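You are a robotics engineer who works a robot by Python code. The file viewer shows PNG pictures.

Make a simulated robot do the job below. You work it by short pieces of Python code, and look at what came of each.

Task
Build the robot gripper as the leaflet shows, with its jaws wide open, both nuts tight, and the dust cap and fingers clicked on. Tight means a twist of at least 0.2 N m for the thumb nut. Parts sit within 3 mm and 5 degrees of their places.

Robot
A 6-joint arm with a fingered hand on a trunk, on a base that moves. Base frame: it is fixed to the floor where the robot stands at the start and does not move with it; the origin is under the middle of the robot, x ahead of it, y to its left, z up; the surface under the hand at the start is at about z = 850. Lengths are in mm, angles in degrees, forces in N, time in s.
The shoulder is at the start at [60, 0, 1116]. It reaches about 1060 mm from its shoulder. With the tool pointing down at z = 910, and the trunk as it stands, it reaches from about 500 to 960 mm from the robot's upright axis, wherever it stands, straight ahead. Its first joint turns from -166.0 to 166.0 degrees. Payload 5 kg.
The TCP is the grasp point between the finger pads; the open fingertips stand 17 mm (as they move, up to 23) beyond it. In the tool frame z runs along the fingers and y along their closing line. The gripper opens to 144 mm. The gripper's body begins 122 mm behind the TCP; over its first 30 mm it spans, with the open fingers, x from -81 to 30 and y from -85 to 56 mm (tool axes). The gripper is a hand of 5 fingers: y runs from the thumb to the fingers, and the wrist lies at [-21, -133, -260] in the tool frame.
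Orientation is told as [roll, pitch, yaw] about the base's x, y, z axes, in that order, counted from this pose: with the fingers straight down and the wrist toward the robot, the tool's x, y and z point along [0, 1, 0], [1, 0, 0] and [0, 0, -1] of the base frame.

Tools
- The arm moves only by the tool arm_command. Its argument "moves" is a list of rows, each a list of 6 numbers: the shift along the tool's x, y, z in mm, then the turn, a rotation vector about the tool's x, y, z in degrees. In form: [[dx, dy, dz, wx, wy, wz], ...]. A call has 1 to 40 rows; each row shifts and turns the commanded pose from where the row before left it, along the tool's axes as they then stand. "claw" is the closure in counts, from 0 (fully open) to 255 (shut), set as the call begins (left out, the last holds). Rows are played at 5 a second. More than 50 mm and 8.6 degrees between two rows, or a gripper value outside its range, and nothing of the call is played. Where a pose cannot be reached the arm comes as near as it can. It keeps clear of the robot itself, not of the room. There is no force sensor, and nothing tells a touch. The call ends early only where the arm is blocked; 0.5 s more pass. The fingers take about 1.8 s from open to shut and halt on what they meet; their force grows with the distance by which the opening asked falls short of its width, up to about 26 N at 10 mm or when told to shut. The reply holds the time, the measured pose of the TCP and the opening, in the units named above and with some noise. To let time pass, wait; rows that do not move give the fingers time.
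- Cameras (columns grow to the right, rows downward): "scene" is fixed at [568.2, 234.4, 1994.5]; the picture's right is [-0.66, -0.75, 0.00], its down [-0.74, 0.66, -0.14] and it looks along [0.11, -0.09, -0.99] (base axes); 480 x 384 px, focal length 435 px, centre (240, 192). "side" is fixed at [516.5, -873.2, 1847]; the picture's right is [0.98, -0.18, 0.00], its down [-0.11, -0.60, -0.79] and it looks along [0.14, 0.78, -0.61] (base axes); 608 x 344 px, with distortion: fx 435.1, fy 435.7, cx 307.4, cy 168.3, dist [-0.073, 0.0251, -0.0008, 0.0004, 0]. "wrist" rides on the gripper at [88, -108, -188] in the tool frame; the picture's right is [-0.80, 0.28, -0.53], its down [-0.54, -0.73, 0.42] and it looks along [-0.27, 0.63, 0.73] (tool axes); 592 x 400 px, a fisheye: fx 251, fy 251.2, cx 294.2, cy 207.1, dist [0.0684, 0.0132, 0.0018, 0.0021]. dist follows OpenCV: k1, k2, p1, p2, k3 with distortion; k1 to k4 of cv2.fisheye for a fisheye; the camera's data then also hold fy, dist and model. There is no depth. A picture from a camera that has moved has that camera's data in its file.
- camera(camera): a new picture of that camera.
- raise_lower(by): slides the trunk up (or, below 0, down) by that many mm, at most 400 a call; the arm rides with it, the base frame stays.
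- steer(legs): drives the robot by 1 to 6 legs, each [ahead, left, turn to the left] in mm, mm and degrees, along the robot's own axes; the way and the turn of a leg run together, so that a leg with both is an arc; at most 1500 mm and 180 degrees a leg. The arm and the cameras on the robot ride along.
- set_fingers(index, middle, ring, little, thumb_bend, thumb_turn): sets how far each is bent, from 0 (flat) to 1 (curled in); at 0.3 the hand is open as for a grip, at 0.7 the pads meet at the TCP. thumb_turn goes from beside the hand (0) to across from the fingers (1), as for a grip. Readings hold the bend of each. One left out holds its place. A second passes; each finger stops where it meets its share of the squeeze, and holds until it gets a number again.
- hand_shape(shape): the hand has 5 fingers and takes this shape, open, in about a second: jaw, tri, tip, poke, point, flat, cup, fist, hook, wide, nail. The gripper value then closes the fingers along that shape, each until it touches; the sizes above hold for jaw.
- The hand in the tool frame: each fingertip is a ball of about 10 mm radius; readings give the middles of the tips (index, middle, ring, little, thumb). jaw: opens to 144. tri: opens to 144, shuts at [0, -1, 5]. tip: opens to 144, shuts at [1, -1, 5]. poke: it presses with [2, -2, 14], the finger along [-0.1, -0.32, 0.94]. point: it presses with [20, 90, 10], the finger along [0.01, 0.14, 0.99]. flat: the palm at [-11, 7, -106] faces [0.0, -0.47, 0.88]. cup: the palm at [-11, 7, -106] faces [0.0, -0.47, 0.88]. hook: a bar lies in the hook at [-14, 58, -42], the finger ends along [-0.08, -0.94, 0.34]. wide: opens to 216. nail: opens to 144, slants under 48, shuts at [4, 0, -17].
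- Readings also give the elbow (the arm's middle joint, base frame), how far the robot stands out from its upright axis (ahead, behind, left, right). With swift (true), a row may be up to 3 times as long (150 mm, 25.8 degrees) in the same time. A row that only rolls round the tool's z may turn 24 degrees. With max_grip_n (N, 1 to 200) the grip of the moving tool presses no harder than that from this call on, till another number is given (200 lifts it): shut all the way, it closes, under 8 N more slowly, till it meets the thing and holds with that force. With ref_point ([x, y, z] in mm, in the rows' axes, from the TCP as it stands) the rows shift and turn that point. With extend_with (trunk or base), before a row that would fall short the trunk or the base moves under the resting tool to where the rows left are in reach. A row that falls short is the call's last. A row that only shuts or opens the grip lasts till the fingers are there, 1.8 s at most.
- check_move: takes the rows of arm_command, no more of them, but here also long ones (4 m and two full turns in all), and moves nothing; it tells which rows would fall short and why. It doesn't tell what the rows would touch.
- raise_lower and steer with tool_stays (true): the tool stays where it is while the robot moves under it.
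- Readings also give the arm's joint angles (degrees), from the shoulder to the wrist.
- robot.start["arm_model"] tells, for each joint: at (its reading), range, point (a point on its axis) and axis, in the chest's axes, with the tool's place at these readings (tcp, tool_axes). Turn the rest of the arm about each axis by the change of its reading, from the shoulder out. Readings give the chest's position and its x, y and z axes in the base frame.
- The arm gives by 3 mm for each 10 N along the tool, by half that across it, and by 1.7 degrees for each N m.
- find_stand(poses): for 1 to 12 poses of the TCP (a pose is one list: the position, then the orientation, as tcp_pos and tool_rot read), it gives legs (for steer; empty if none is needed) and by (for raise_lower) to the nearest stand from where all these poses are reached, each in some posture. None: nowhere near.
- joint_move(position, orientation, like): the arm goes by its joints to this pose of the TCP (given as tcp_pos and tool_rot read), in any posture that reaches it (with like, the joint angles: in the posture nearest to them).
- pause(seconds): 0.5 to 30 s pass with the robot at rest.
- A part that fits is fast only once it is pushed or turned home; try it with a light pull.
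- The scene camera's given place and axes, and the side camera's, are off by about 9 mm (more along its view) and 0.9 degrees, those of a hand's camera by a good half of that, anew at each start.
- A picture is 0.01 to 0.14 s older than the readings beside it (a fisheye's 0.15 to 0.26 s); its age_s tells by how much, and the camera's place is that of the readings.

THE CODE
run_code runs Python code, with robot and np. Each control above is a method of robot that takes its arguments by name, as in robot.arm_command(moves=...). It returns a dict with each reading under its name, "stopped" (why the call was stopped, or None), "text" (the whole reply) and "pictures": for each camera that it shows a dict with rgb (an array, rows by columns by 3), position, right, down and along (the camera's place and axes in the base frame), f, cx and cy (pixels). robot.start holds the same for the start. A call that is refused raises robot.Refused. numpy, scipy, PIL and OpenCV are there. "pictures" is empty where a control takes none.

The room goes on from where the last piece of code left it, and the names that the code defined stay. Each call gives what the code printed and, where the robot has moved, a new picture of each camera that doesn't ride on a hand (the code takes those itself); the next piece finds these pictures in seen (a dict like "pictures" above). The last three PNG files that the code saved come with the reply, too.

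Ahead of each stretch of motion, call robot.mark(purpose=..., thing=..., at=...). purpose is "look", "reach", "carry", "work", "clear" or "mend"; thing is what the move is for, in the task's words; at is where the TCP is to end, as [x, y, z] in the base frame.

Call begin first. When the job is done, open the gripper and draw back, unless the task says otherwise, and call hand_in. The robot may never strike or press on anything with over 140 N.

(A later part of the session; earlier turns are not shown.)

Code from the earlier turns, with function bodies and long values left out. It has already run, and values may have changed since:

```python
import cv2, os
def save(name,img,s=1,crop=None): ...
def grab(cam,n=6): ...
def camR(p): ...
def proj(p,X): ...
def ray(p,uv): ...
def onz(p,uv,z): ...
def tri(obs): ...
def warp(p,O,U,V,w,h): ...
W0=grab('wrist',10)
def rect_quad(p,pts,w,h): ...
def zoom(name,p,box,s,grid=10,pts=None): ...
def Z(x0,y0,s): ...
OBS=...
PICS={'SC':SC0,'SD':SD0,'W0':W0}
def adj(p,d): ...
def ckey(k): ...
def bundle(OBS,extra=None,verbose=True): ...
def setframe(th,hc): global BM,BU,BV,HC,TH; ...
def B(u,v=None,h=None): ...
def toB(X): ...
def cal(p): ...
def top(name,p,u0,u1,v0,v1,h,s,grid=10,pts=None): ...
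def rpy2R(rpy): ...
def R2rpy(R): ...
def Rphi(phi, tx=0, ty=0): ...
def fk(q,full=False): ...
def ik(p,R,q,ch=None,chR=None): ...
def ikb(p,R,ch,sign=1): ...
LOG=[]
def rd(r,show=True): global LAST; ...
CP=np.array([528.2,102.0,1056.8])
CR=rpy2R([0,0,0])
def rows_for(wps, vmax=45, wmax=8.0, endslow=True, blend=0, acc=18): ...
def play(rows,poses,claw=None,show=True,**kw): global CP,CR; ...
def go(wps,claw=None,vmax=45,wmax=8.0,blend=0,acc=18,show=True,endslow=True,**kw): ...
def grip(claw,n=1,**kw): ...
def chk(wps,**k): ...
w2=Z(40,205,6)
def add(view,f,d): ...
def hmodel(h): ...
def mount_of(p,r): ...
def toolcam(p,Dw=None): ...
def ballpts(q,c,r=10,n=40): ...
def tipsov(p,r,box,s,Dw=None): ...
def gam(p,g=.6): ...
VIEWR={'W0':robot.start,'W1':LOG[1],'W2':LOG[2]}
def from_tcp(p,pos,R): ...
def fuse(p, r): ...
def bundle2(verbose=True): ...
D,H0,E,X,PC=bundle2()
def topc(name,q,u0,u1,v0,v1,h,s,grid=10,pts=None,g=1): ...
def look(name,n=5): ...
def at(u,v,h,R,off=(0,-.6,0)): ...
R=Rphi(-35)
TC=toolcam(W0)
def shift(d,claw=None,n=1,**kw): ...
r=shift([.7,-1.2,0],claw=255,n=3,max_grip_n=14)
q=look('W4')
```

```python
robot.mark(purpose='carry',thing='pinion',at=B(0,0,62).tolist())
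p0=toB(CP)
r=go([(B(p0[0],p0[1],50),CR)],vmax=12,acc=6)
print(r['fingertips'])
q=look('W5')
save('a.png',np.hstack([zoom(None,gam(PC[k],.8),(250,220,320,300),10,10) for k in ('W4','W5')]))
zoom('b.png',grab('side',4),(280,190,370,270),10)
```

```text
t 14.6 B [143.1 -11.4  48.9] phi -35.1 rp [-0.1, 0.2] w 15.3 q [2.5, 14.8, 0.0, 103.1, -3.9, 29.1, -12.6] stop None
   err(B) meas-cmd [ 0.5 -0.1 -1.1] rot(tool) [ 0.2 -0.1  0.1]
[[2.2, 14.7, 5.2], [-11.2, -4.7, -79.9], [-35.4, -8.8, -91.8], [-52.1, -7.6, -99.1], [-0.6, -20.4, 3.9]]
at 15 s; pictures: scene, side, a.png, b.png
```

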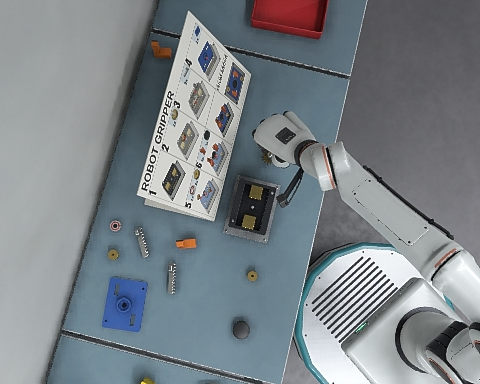

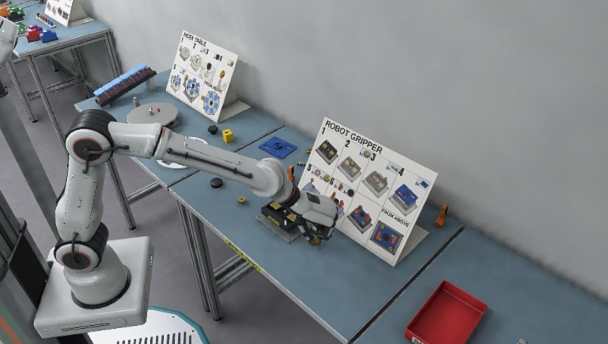

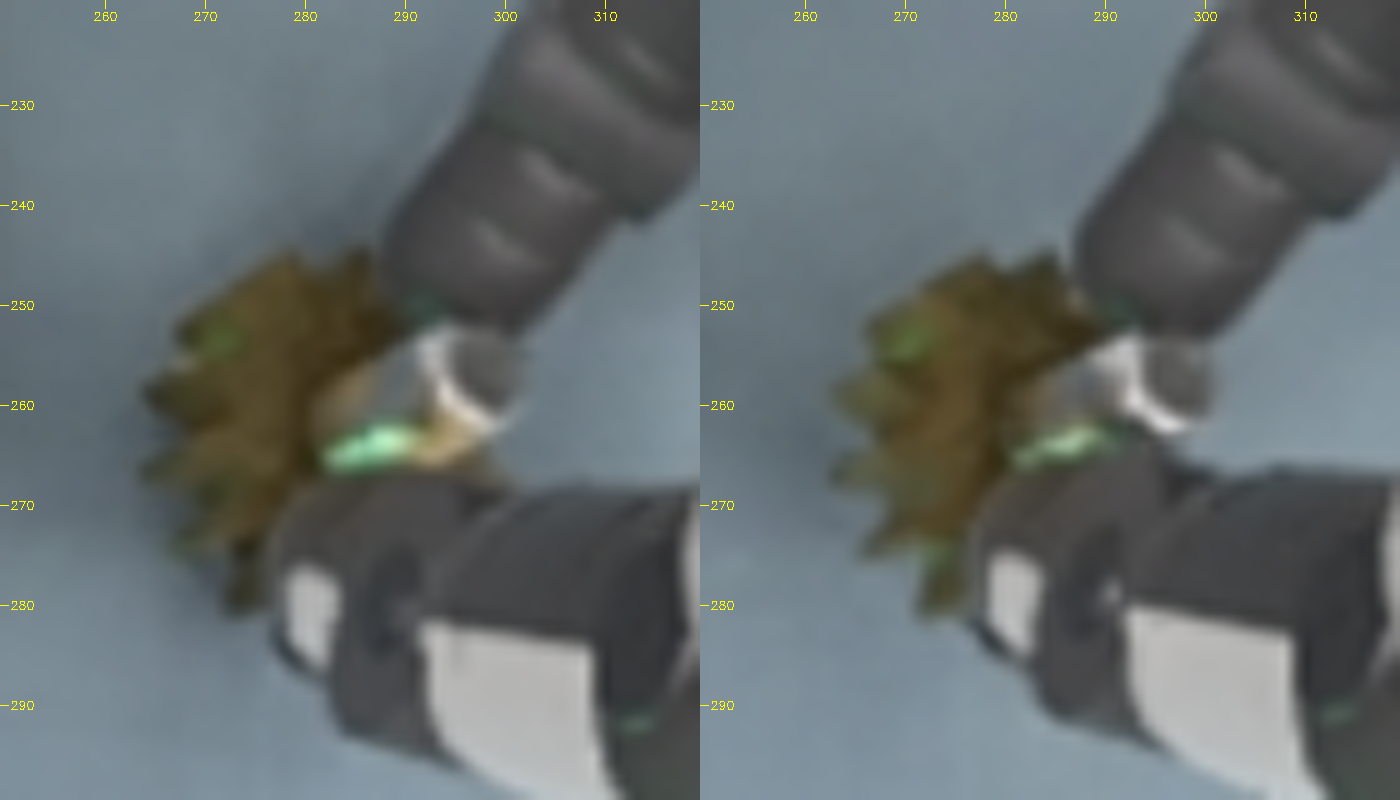

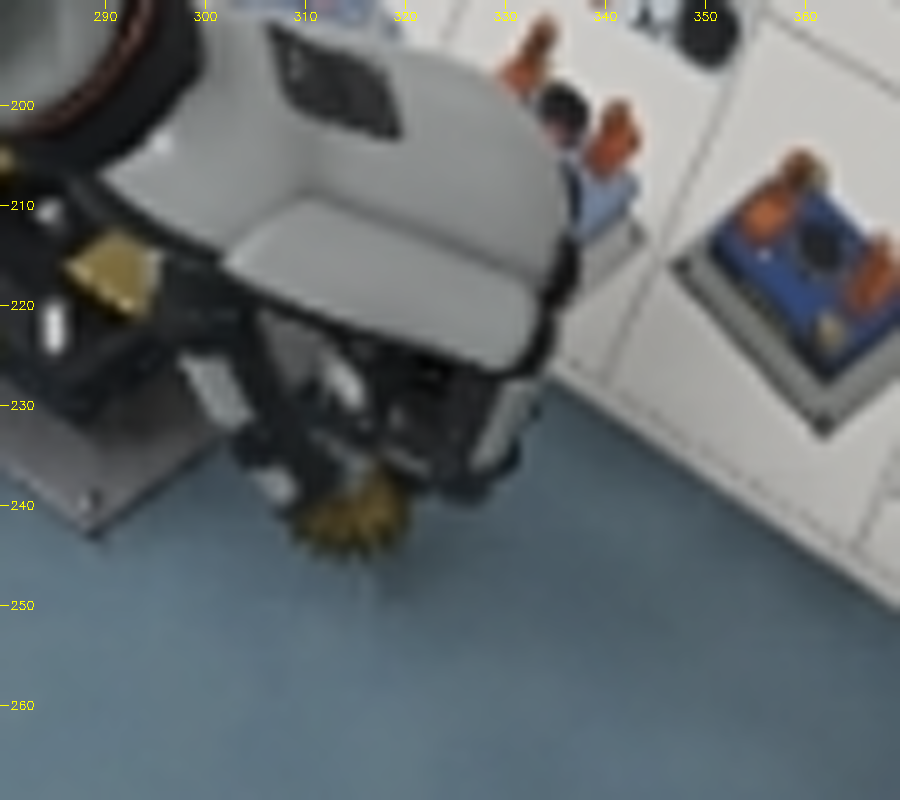

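```python
R=Rphi(-47.5)
r=go([at(140,-11,100,Rphi(-36),(1,-1.5,0)),at(15,0,100,R,(1,-1.5,0)),at(0,0,82,R,(1,-1.5,0))],vmax=35,blend=15,acc=12)
print(r['fingertips'])
q=look('W6')
hm=hmodel(H0)
zoom('a.png',gam(q,.8),(190,180,350,340),8,10,proj(q,np.array(list(hm.values()))))
```

```text
t 16.8 B [ 2.5  0.6 80.7] phi -47.6 rp [-0.1, 0.1] w 15.3 q [-16.4, 4.7, 0.0, 111.2, -41.1, 40.2, 39.5] stop None
   err(B) meas-cmd [ 0.8  0.3 -1.3] rot(tool) [ 0.1 -0.1  0.1]
[[2.2, 14.7, 5.2], [-12.4, -3.2, -82.7], [-35.4, -6.5, -93.3], [-52.9, -6.8, -100.9], [-0.6, -20.4, 3.9]]
at 17 s; pictures: scene, side, a.png
```

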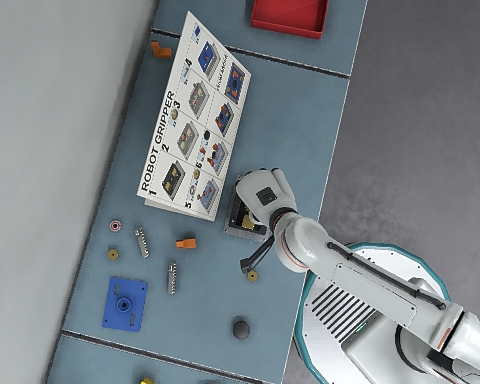

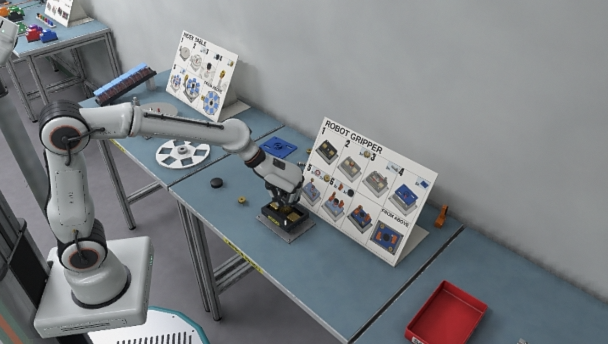

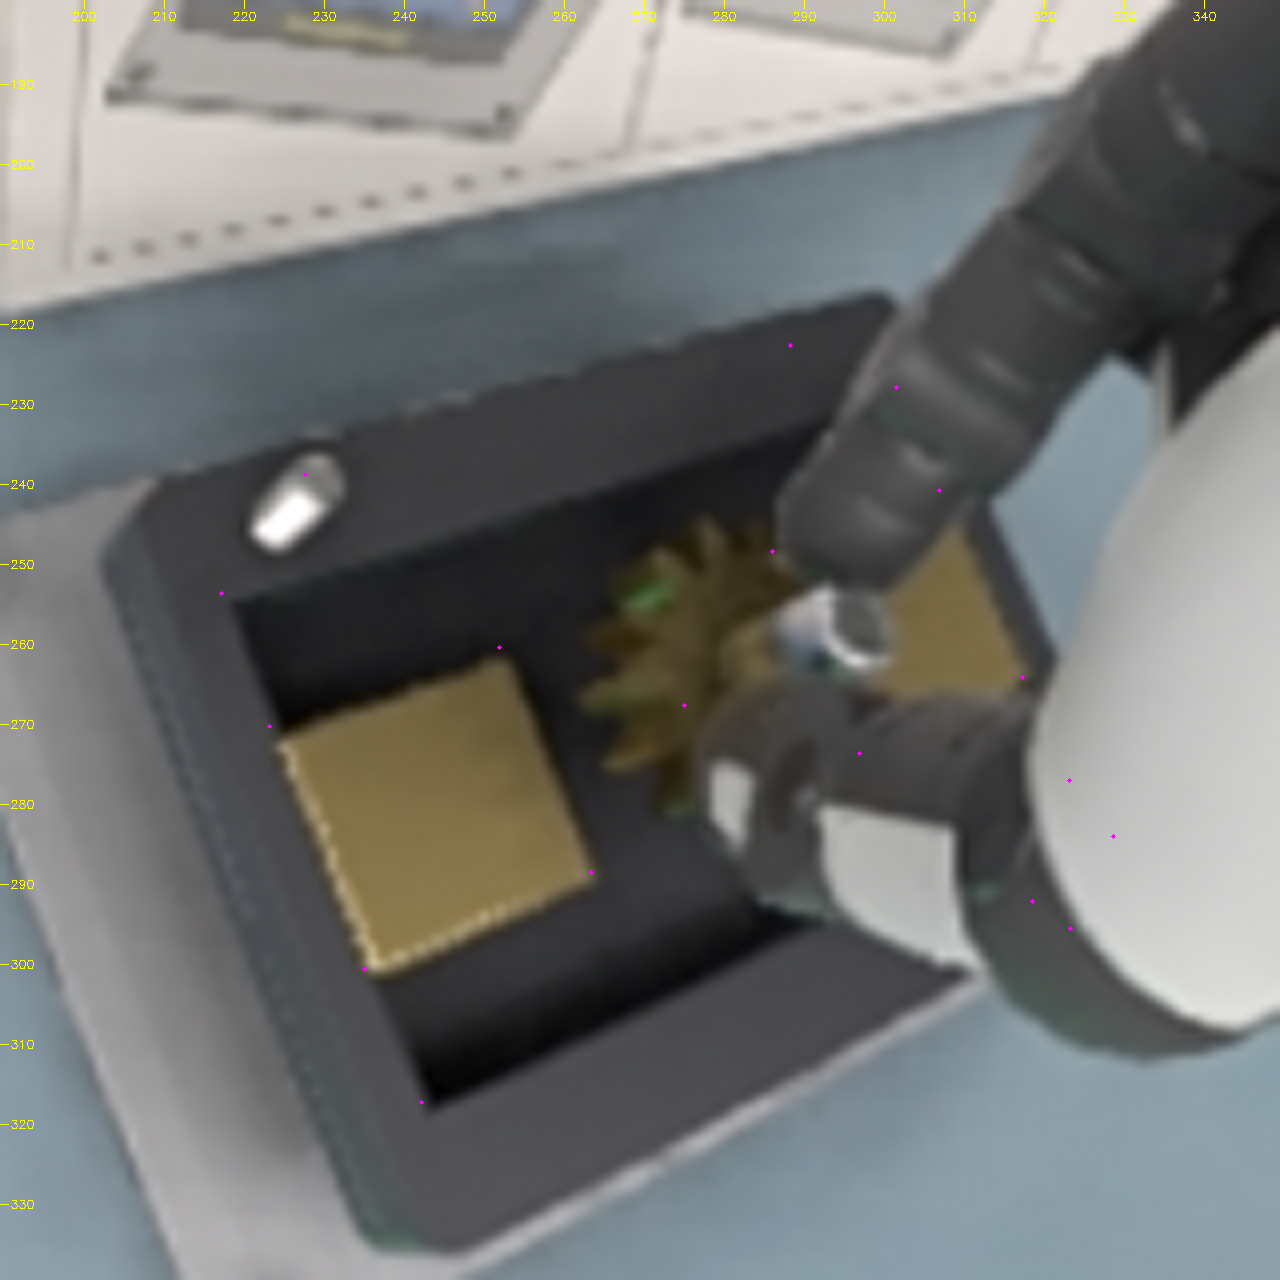

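```python
w6=Z(190,180,8)
add('W6',w6,dict(LTL=(276,738),LTR=(509,656),LBR=(598,880),LBL=(373,980),cTL=(231,603),cBL=(428,1112),studB=(316,482)))
PICS['W6']=fuse(W6,VIEWR['W6'])
zoom('a.png',gam(PC['W3'],.8),(20,170,240,360),7,10,proj(PC['W3'],np.array(list(hm.values()))))
def toolrect(p,x0,x1,y0,y1,z,s,g=.7,pts=None,grid=10):
    # view from above in the tool frame: right = -x, up = +y
    q=toolcam(p)
    im=warp(q,[x1,y1,z],np.array([-1,0,0])/s,np.array([0,-1,0])/s,int((x1-x0)*s),int((y1-y0)*s))
    im=(255*(im/255)**g).astype(np.uint8).copy()
    for x in range(int(np.ceil(x0/grid))*grid,int(x1),grid):
        X_=int(round((x1-x)*s));cv2.putText(im,str(x),(X_-12,14),0,.4,(255,255,0),1)
        for y in range(int(np.ceil(y0/grid))*grid,int(y1),grid):
            cv2.circle(im,(X_,int(round((y1-y)*s))),1,(255,255,0),-1)
    for y in range(int(np.ceil(y0/grid))*grid,int(y1),grid):cv2.putText(im,str(y),(2,int(round((y1-y)*s))+4),0,.4,(255,255,0),1)
    if pts is not None:
        for x,y in pts:cv2.circle(im,(int(round((x1-x)*s)),int(round((y1-y)*s))),2,(255,0,255),-1)
    return im
def circ(c,r,n=36,ph=0):
    t=np.radians(ph)+np.linspace(0,2*np.pi,n,endpoint=False);return np.c_[c[0]+r*np.cos(t),c[1]+r*np.sin(t)]
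save('b.png',np.vstack([np.hstack([toolrect(globals()[k],-25,30,-30,25,17.5,10) for k in ('W3','W4','W6')]),np.hstack([toolrect(globals()[k],-12.5,15,-15,12.5,-2.5,20,grid=5) for k in ('W3','W4','W6')])]))
```

```text
at 17 s; pictures: a.png, b.png
```

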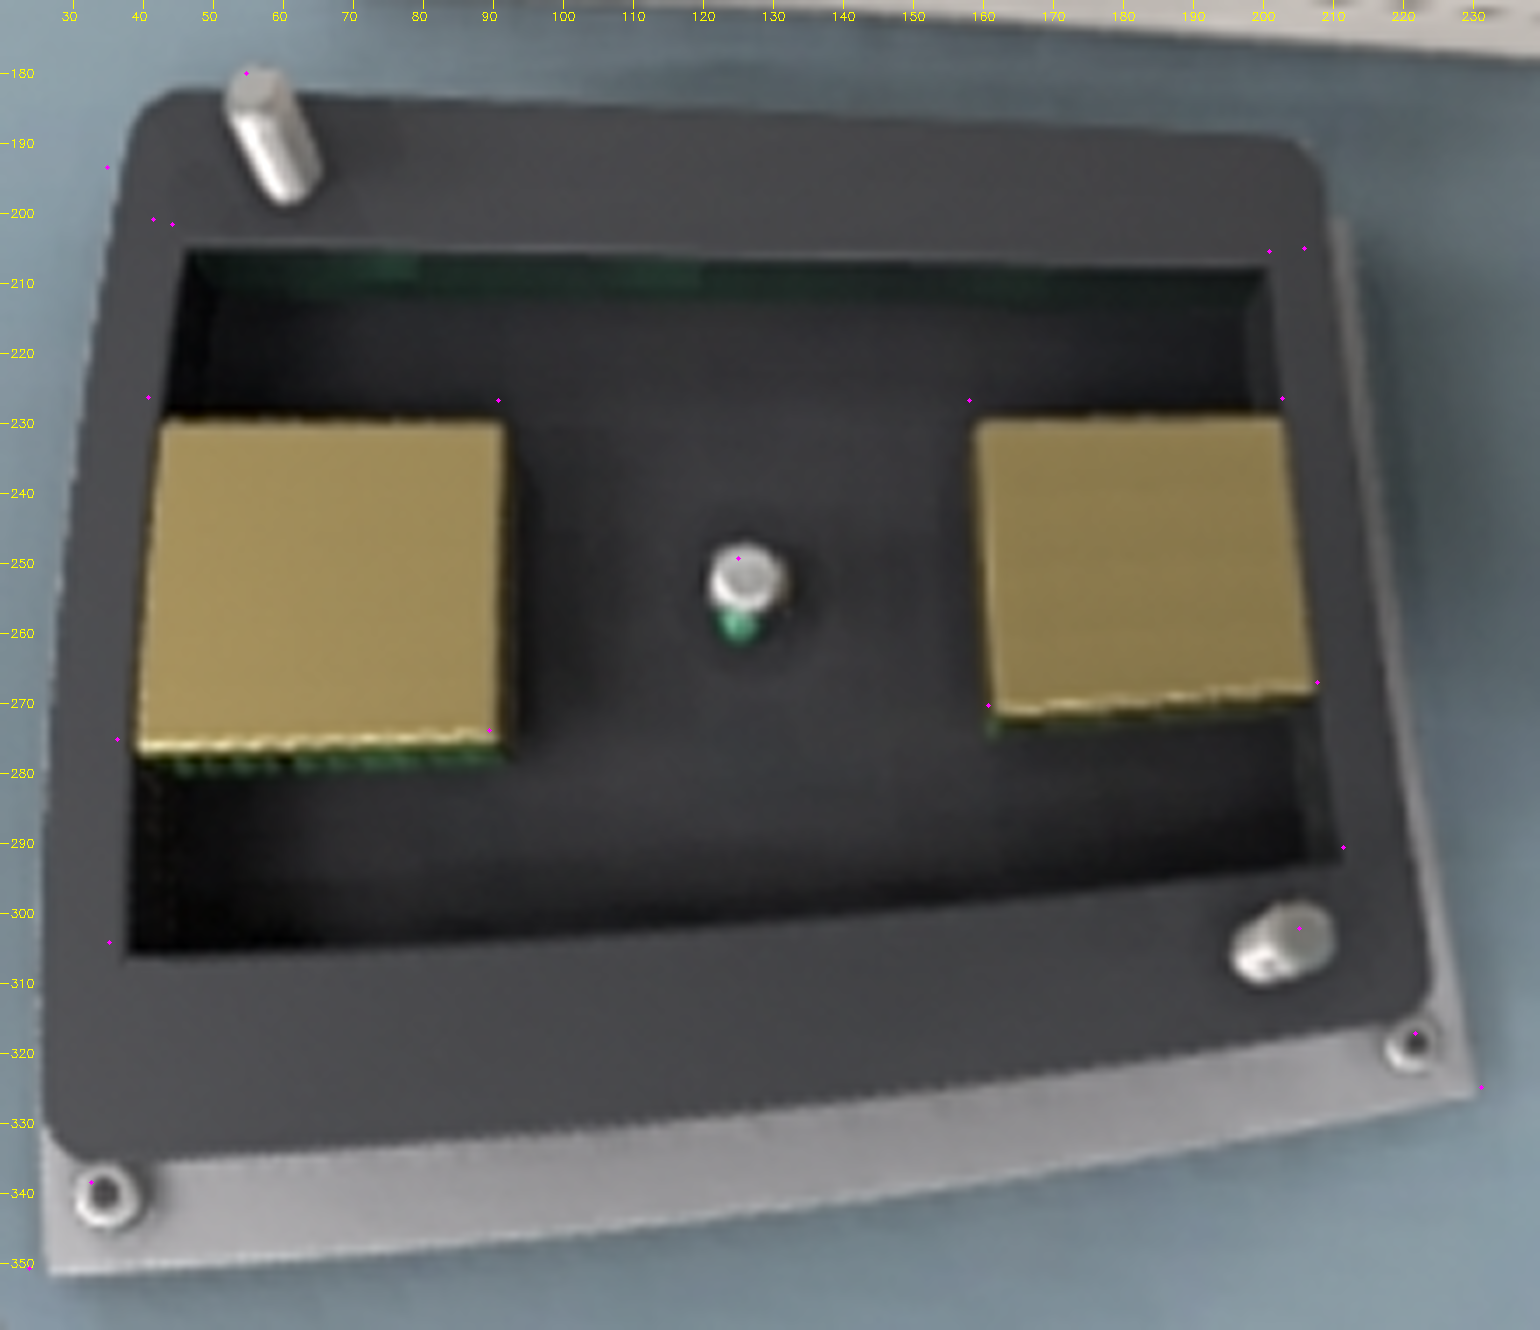

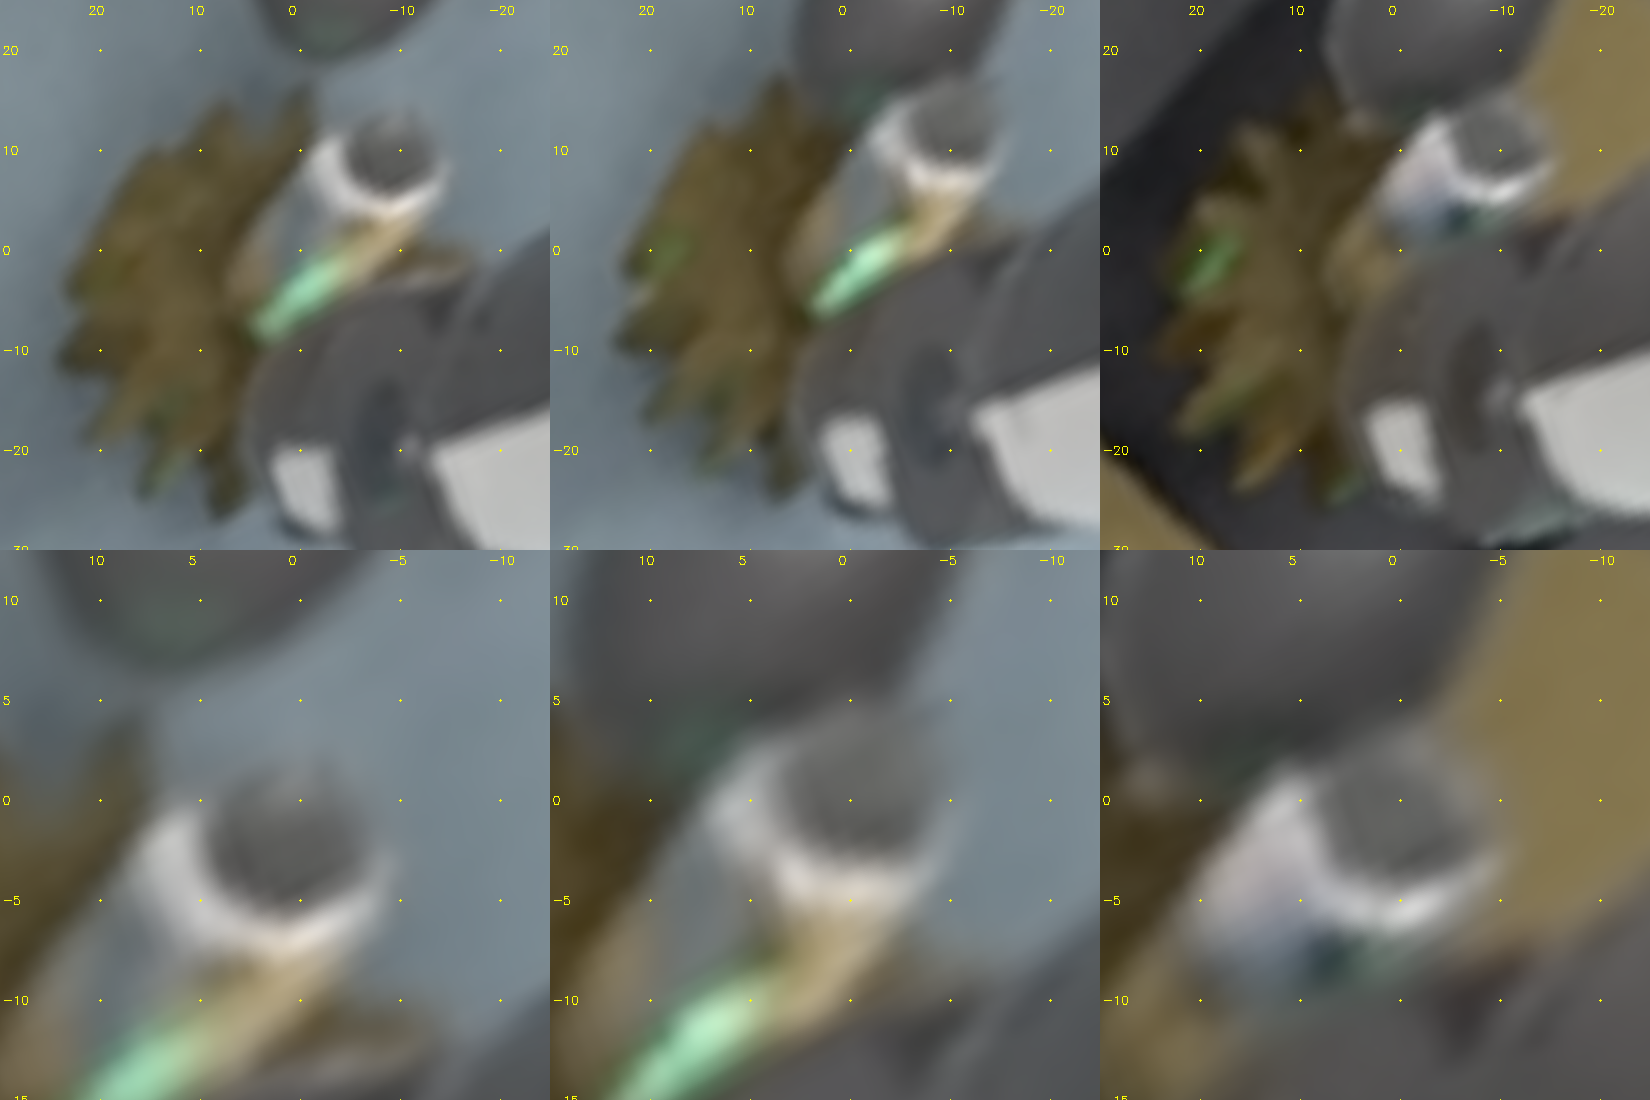

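```python
w3=Z(20,170,7)
add('W3',w3,dict(LTL=(161,420),LTR=(507,421),LBR=(501,743),LBL=(135,758),RTL=(973,420),RTR=(1284,415),RBR=(1319,693),RBL=(991,718),cTL=(186,248),cTR=(1268,268),cBR=(1343,860),cBL=(124,958),pin=(749,574),studB=(255,90),studF=(1299,938),scrLF=(104,1192),scrRF=(1415,1042),pLF=(47,1276),pRF=(1476,1097)))
OBS['pinion']['W3']=tuple(proj(TC,np.array([.6,-1.5,-2.5])))
OBS['pinion']['W2']=w2(1379,415)
PICS['W3']=fuse(W3,VIEWR['W3'])
D,H0,E,X,P_=bundle2();PC.update(P_)
setframe(np.radians(H0[2]),[H0[0],H0[1],850]);TC=toolcam(W0)
print('pinion',toB(X['pinion']))
def toolpose(q):
    # tool pose implied by a refined wrist camera
    t=toolcam(q);R=camR(q).T@camR(t);return q['position']-R@t['position'],R
for k in ('W2','W3','W6'):
    p,R=toolpose(PC[k]);print(k,toB(p),R2rpy(R),'read',toB(VIEWR[k]['tcp_pos']),VIEWR[k]['tool_rot'])
p,R=toolpose(PC['W3']);print('pinion top in tool W3',R.T@(X['pinion']-p))
print('cmd',toB(CP))
```

```text
[[ 4.76 -1.25 -8.5  -0.11  0.38 -0.55]
 [ 1.34 -2.29 -2.29 -0.34  0.16 -0.01]
 [-2.71 -1.14 -7.39 -0.63  0.24 -0.02]] 
sd wrist [0.68 0.83 2.02 0.12 0.1  0.15]
[[ 0.27  0.23  0.09 -0.15  0.11 -0.03]
 [ 0.    0.33  0.03 -0.1   0.01 -0.04]
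 [-0.53  0.33  0.44  0.04  0.03 -0.01]
 [-0.49 -0.22  0.2   0.04 -0.08  0.02]
 [ 0.64 -0.73 -1.04  0.05 -0.02  0.08]]
cx,cy,th,hb,bu0,bu1,bv,hr,cv_,hp,su,sv,hs,qu,qv,hq,pu,pv,hpl
 [628.78 122.18 -54.93  45.2   22.61  55.34  15.2   45.53  32.18  44.57  45.89  40.23  60.87  71.86  51.66   5.54  79.81  59.76   1.67]
tips [array([-0.1, -0.2]), array([-0.4, -0.3]), array([0.3, 0.9]), array([1.5, 0.4])]
  res leafBL SD [0.1 0.8]
  res LBL W0 [ 0.1 -0.7]
pinion [144.  -11.1  30.8]
W2 [146.9  -6.2  83.3] [-0.   0.1 -0. ] read [146.4  -5.4  84.4] [0.0, 0.2, 0.0]
W3 [145.6 -10.1  28.6] [ 0.1  0.2 -0.1] read [145.8  -9.6  27.7] [0.0, 0.2, 0.0]
W6 [ 2.9  1.7 81.4] [  0.    0.1 -12.4] read [ 3.   1.3 80.7] [-0.1, 0.1, -12.5]
pinion top in tool W3 [ 0.7 -1.7 -2.2]
cmd [ 2.2  1.  82. ]
at 17 s; pictures: none, as the robot has not moved
```

```python
def dB(du,dv,dh): return CP+BM@np.array([du,dv,dh],float)
r=go([(dB(-1.3,-2.1,-4),CR),(dB(-1.3,-2.1,-12.5),CR)],vmax=4,acc=4)
q=look('W7')
save('b.png',np.vstack([np.hstack([toolrect(globals()[k],-25,30,-30,25,17.5,10) for k in ('W6','W7')]),np.hstack([toolrect(globals()[k],-12.5,15,-15,12.5,-2.5,20,grid=5) for k in ('W6','W7')])]))
zoom('a.png',gam(q,.8),(190,180,350,340),6,10,proj(q,np.array(list(hmodel(H0).values()))))
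```

```text
t 18.1 B [ 0.6 -0.8 68.6] phi -47.6 rp [-0.1, 0.1] w 15.4 q [-16.5, 5.1, 0.0, 112.5, -42.0, 38.4, 41.7] stop None
   err(B) meas-cmd [-0.3  0.3 -0.9] rot(tool) [ 0.1 -0.1  0.1]
at 18 s; pictures: scene, side, b.png, a.png
```

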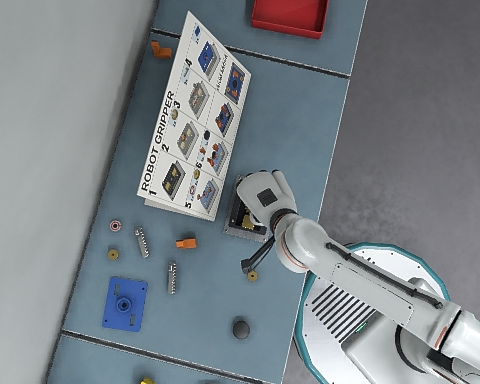

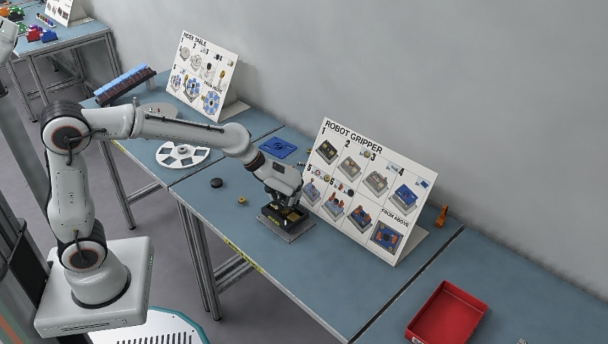

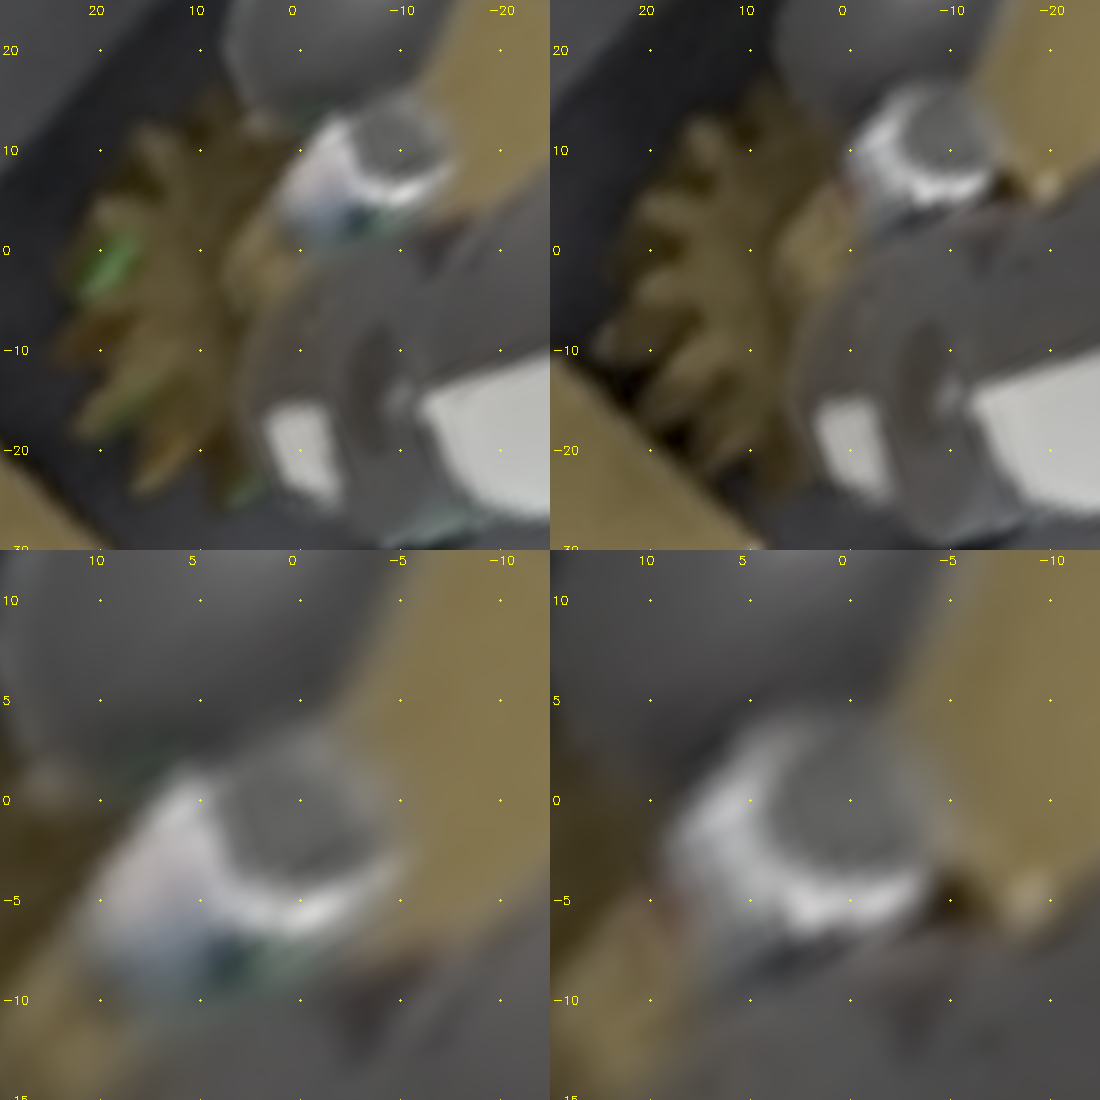

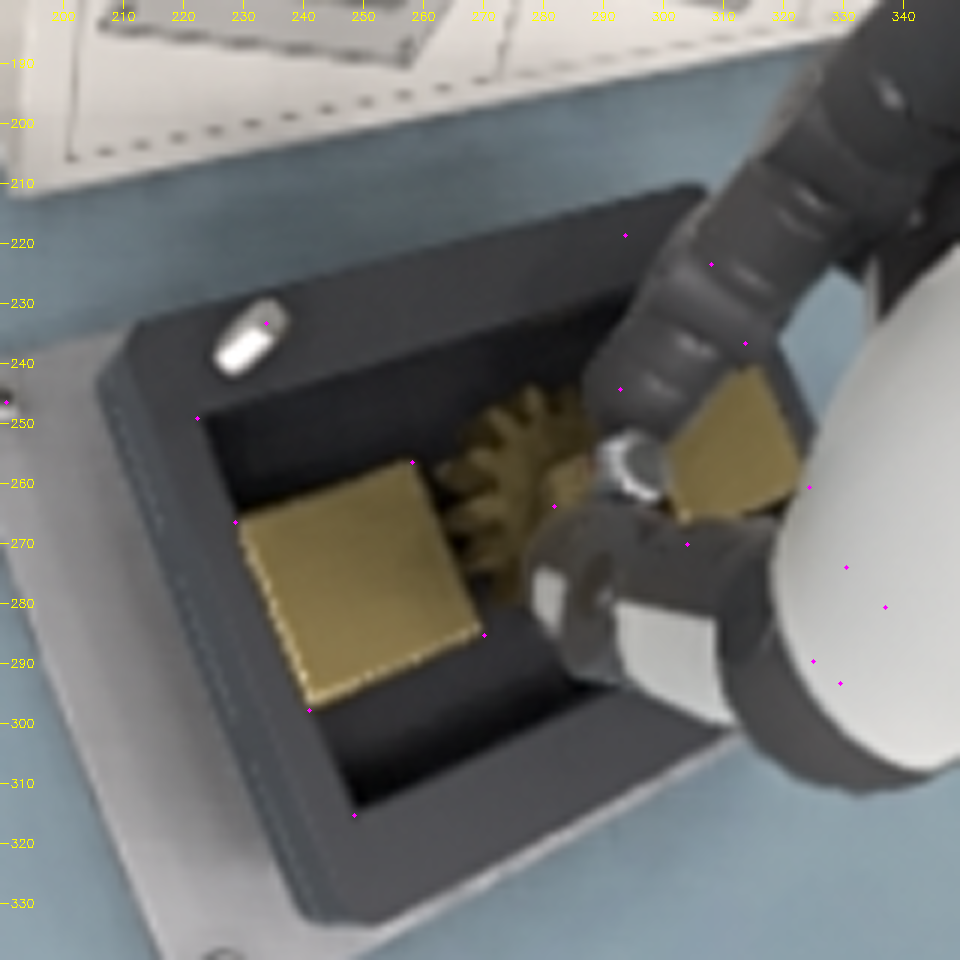

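```python
r=go([(dB(0,0,-7.5),CR)],vmax=4,acc=4)
q=look('W8')
save('b.png',np.vstack([np.hstack([toolrect(globals()[k],-25,30,-30,25,17.5,10) for k in ('W7','W8')]),np.hstack([toolrect(globals()[k],-12.5,15,-15,12.5,-2.5,20,grid=5) for k in ('W7','W8')])]))
zoom('a.png',gam(q,.8),(190,180,350,340),6,10,proj(q,np.array(list(hmodel(H0).values()))))
```

```text
t 18.9 B [ 0.9 -1.1 62.6] phi -47.5 rp [0.0, 0.1] w 15.4 q [-16.5, 5.4, 0.0, 113.0, -42.4, 37.5, 42.6] stop None
   err(B) meas-cmd [-0.  -0.   0.6] rot(tool) [ 0.1 -0.  -0. ]
at 19 s; pictures: scene, side, b.png, a.png
```

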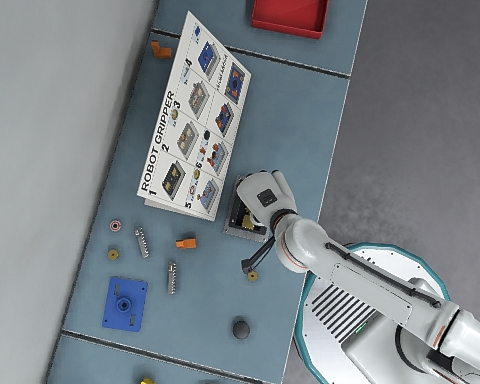

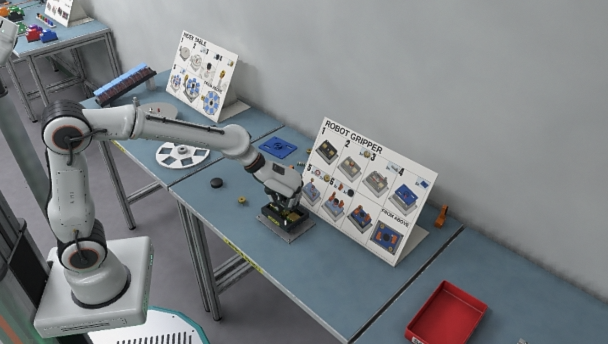

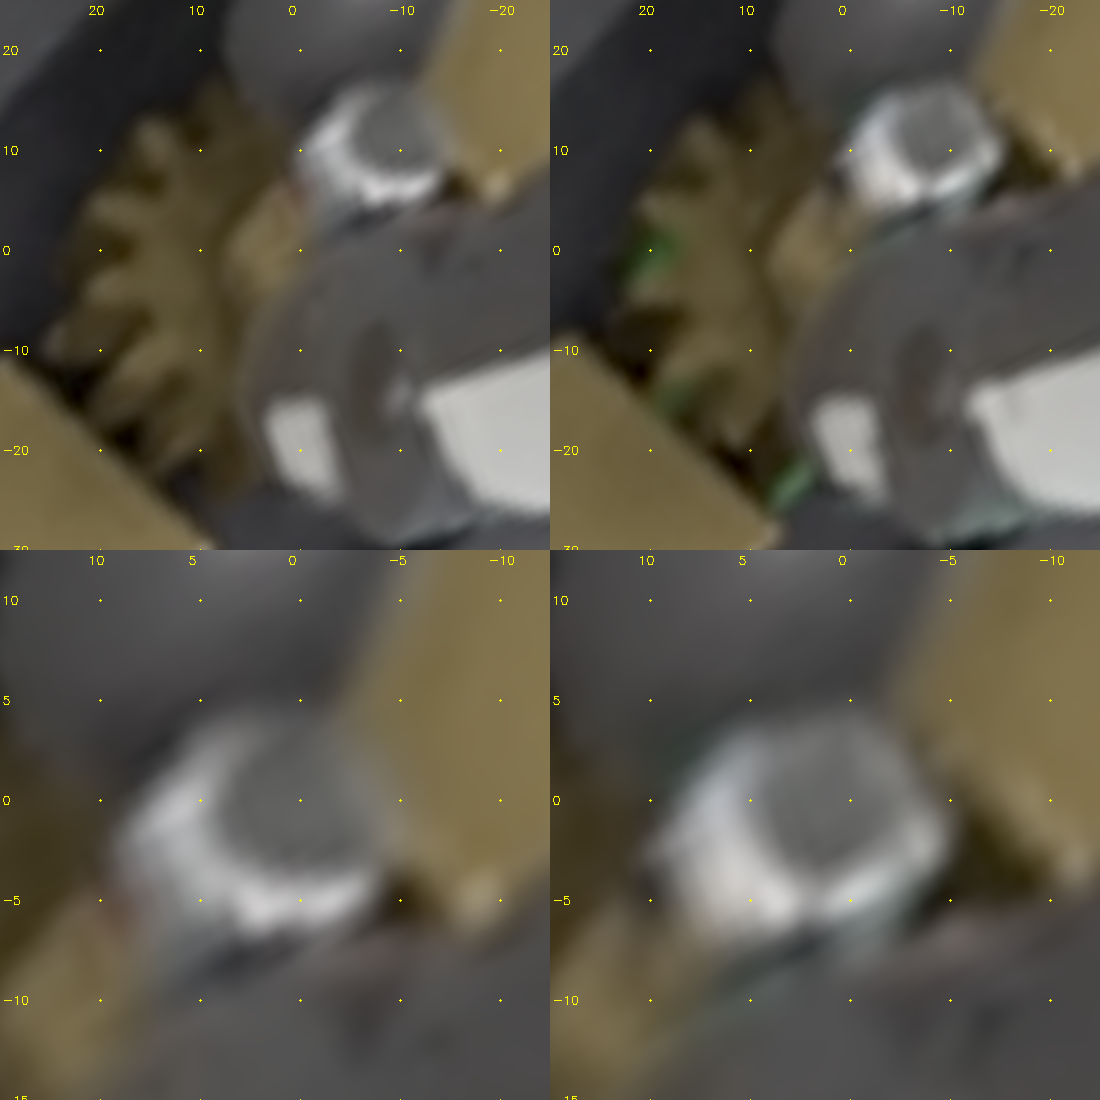

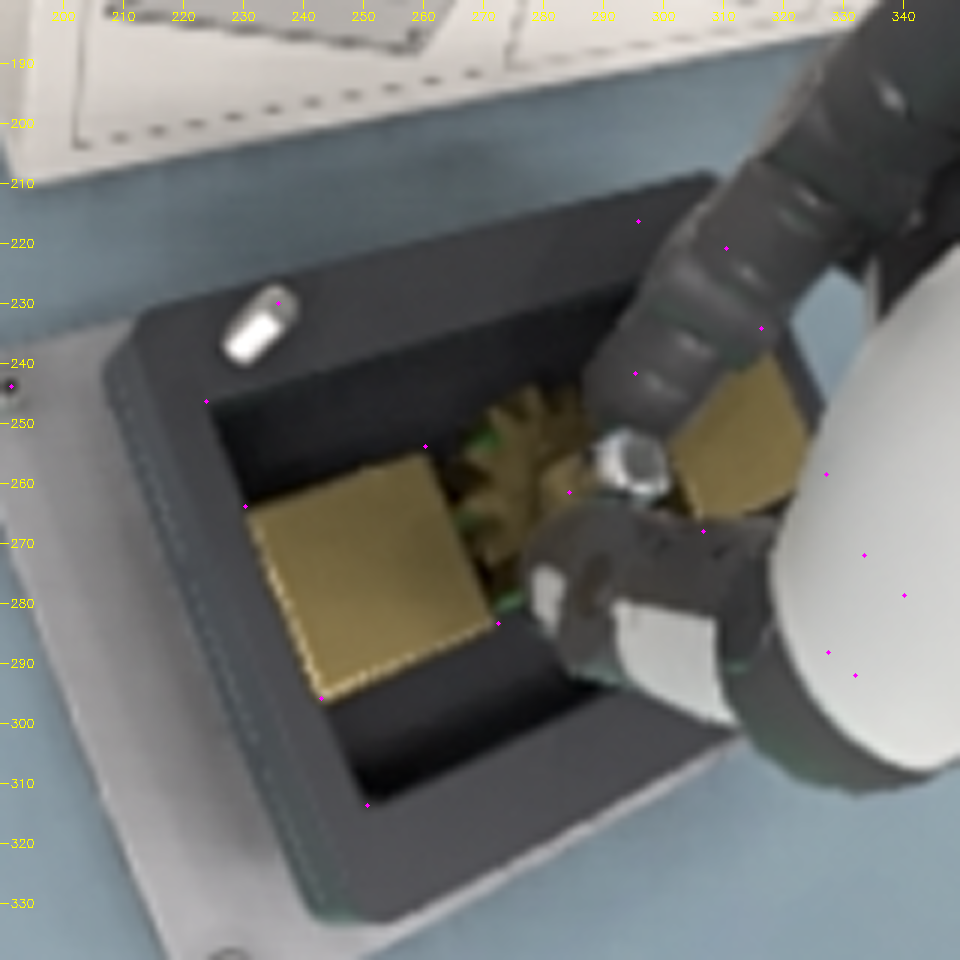

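```python
def hull():
    P=[]
    def cap(a,b,r,n=6):
        for t in np.linspace(0,1,n):P.append(np.r_[np.array(a)*(1-t)+np.array(b)*t,r])
    cap((0,18,5),(8,45,-40),11);cap((8,45,-40),(14,40,-88),14)            # index
    for x,y in ((-14,46),(-38,44),(-64,38)):
        cap((x,y,-45),(x,y-4,-92),14,4);cap((x,y,-42),(x+4,0,-35),13,4)      # curled fingers
    for x in (10,-15,-40,-60):cap((x,34,-98),(x*.7-8,-50,-165),22,7)          # back of the hand
    cap((0,-20,4),(0,-45,-45),13);cap((0,-45,-45),(4,-55,-125),24)            # thumb
    cap((-21,-70,-175),(-21,-133,-260),48,5)                                  # wrist
    cap((88,-108,-188),(100,-135,-215),24,3);cap((88,-108,-195),(15,-90,-195),12)  # camera
    return np.array(P)
HULL=hull()
LEAF=np.array([[-57,90,0],[362,90,0],[362,240,262],[-57,240,262.]]);WALL=400
def rectdist(Q,o,a,b):
    la,lb=np.linalg.norm(a),np.linalg.norm(b);d=Q-o
    s=np.clip(d@a/la,0,la);t=np.clip(d@b/lb,0,lb)
    return np.linalg.norm(d-s[:,None]*a/la-t[:,None]*b/lb,axis=1)
def clear(p,R,extra=None):
    H=HULL if extra is None else np.vstack([HULL,extra])
    Q=toB(p+H[:,:3]@R.T)
    dl=rectdist(Q,LEAF[0],LEAF[1]-LEAF[0],LEAF[3]-LEAF[0])-H[:,3]
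    dw=WALL-Q[:,1]-H[:,3]
    return dl.min(),dw.min(),H[dl.argmin(),:3],H[dw.argmin(),:3]
def plan(wps,extra=None,**k):
    rows,poses=rows_for(wps,**k)
    c=[clear(p,R,extra) for p,R in poses];i=int(np.argmin([x[0] for x in c]));j=int(np.argmin([x[1] for x in c]))
    print(len(rows),'rows; leaflet %.0f at row %d'%(c[i][0],i),c[i][2],'wall %.0f at row %d'%(c[j][1],j),c[j][3])
    print('  ',robot.check_move(moves=rows[:40])['text'][:400])
    return rows,poses
p0=toB(CP)
wp=[(B(p0[0],p0[1],112),CR),(B(-175,90,115),Rphi(-55)),(B(-175,245,100),Rphi(-60)),at(-133.9,271.6,72,Rphi(-60),(0,-1.5,0))]
rows,poses=plan(wp,blend=25)
print(clear(*at(-133.9,271.6,28,Rphi(-60),(0,-1.5,0))))
```

```text
12 rows; leaflet 21 at row 10 [-60.  34. -98.] wall 80 at row 11 [ 10.  34. -98.]
   every row is in reach
fingertips at the last pose, as now bent (base frame): [[791.0, 382.0, 917.0], [768.0, 377.0, 1005.0], [755.0, 357.0, 1015.0], [747.0, 342.0, 1022.0], [759.0, 395.0, 918.0]]
(np.float64(39.2863846071627), np.float64(79.98974596215561), array([ -56.7,    6. , -120.3]), array([ 10.,  34., -98.]))
at 19 s; pictures: scene, side
```

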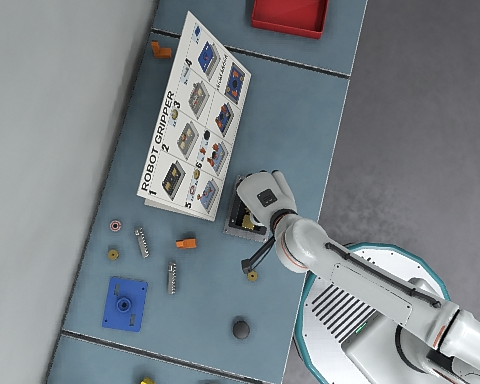

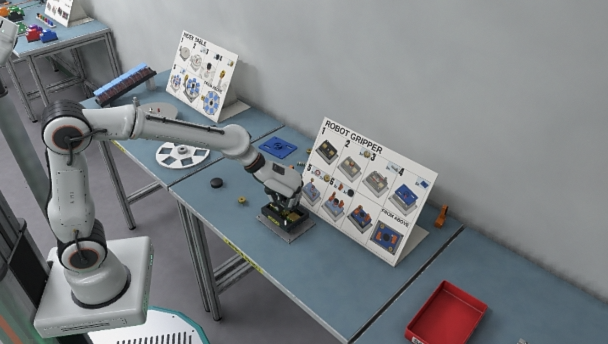

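```python
robot.mark(purpose='clear',thing='pinion',at=B(0,0,112).tolist())
grip(200)
robot.mark(purpose='reach',thing='rack',at=B(-133.9,271.6,28).tolist())
wp=[(B(p0[0],p0[1],115),CR),(B(-180,90,115),Rphi(-55)),(B(-180,250,95),Rphi(-60)),at(-133.9,271.6,65,Rphi(-60),(0,-1.5,0))]
rows,poses=plan(wp,blend=25)
r=play(rows,poses)
q=look('W9')
S1=cal(grab('scene',4))
def hullov(S,box,s):
    im=zoom(None,S,box,s,20)
    p,R=np.array(LAST['tcp_pos']),rpy2R(LAST['tool_rot'])
    for h in HULL:
        c=p+R@h[:3];uv=proj(S,c);rr=S['f']*h[3]/((c-S['position'])@S['along'])
        cv2.circle(im,(int((uv[0]-box[0]+.5)*s),int((uv[1]-box[1]+.5)*s)),int(rr*s),(255,0,255),1)
    return im
save('a.png',hullov(S1,(60,150,300,384),5))
save('b.png',q['rgb'],2.5)
```

```text
t 20.2 B [-0.3 -1.6 62.6] phi -47.5 rp [0.0, 0.1] w 32.2 q [-16.5, 5.2, 0.0, 113.3, -42.3, 37.4, 42.8] stop None
   err(B) meas-cmd [-1.2 -0.5  0.6] rot(tool) [ 0.1 -0.  -0. ]
   tips [1.0, 21.6, 3.7] [-0.3, -27.5, 4.4] bend [0.64, 0.93, 0.95, 0.96, 0.62, 1.0]
13 rows; leaflet 25 at row 12 [ -58.3   20.  -109.2] wall 80 at row 12 [ 10.  34. -98.]
   every row is in reach
fingertips at the last pose, as now bent (base frame): [[796.0, 378.0, 911.0], [766.0, 378.0, 982.0], [752.0, 358.0, 994.0], [743.0, 344.0, 1003.0], [751.0, 398.0, 911.0]]
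t 23.9 B [-132.4  270.7   65.1] phi -60.0 rp [0.1, -0.2] w 30.8 q [-35.9, 53.5, 0.0, 40.3, -57.8, 82.3, 44.6] stop None
   err(B) meas-cmd [ 0.2 -1.6  0.1] rot(tool) [-0.2  0.1 -0. ]
at 24 s; pictures: scene, side, a.png, b.png
```

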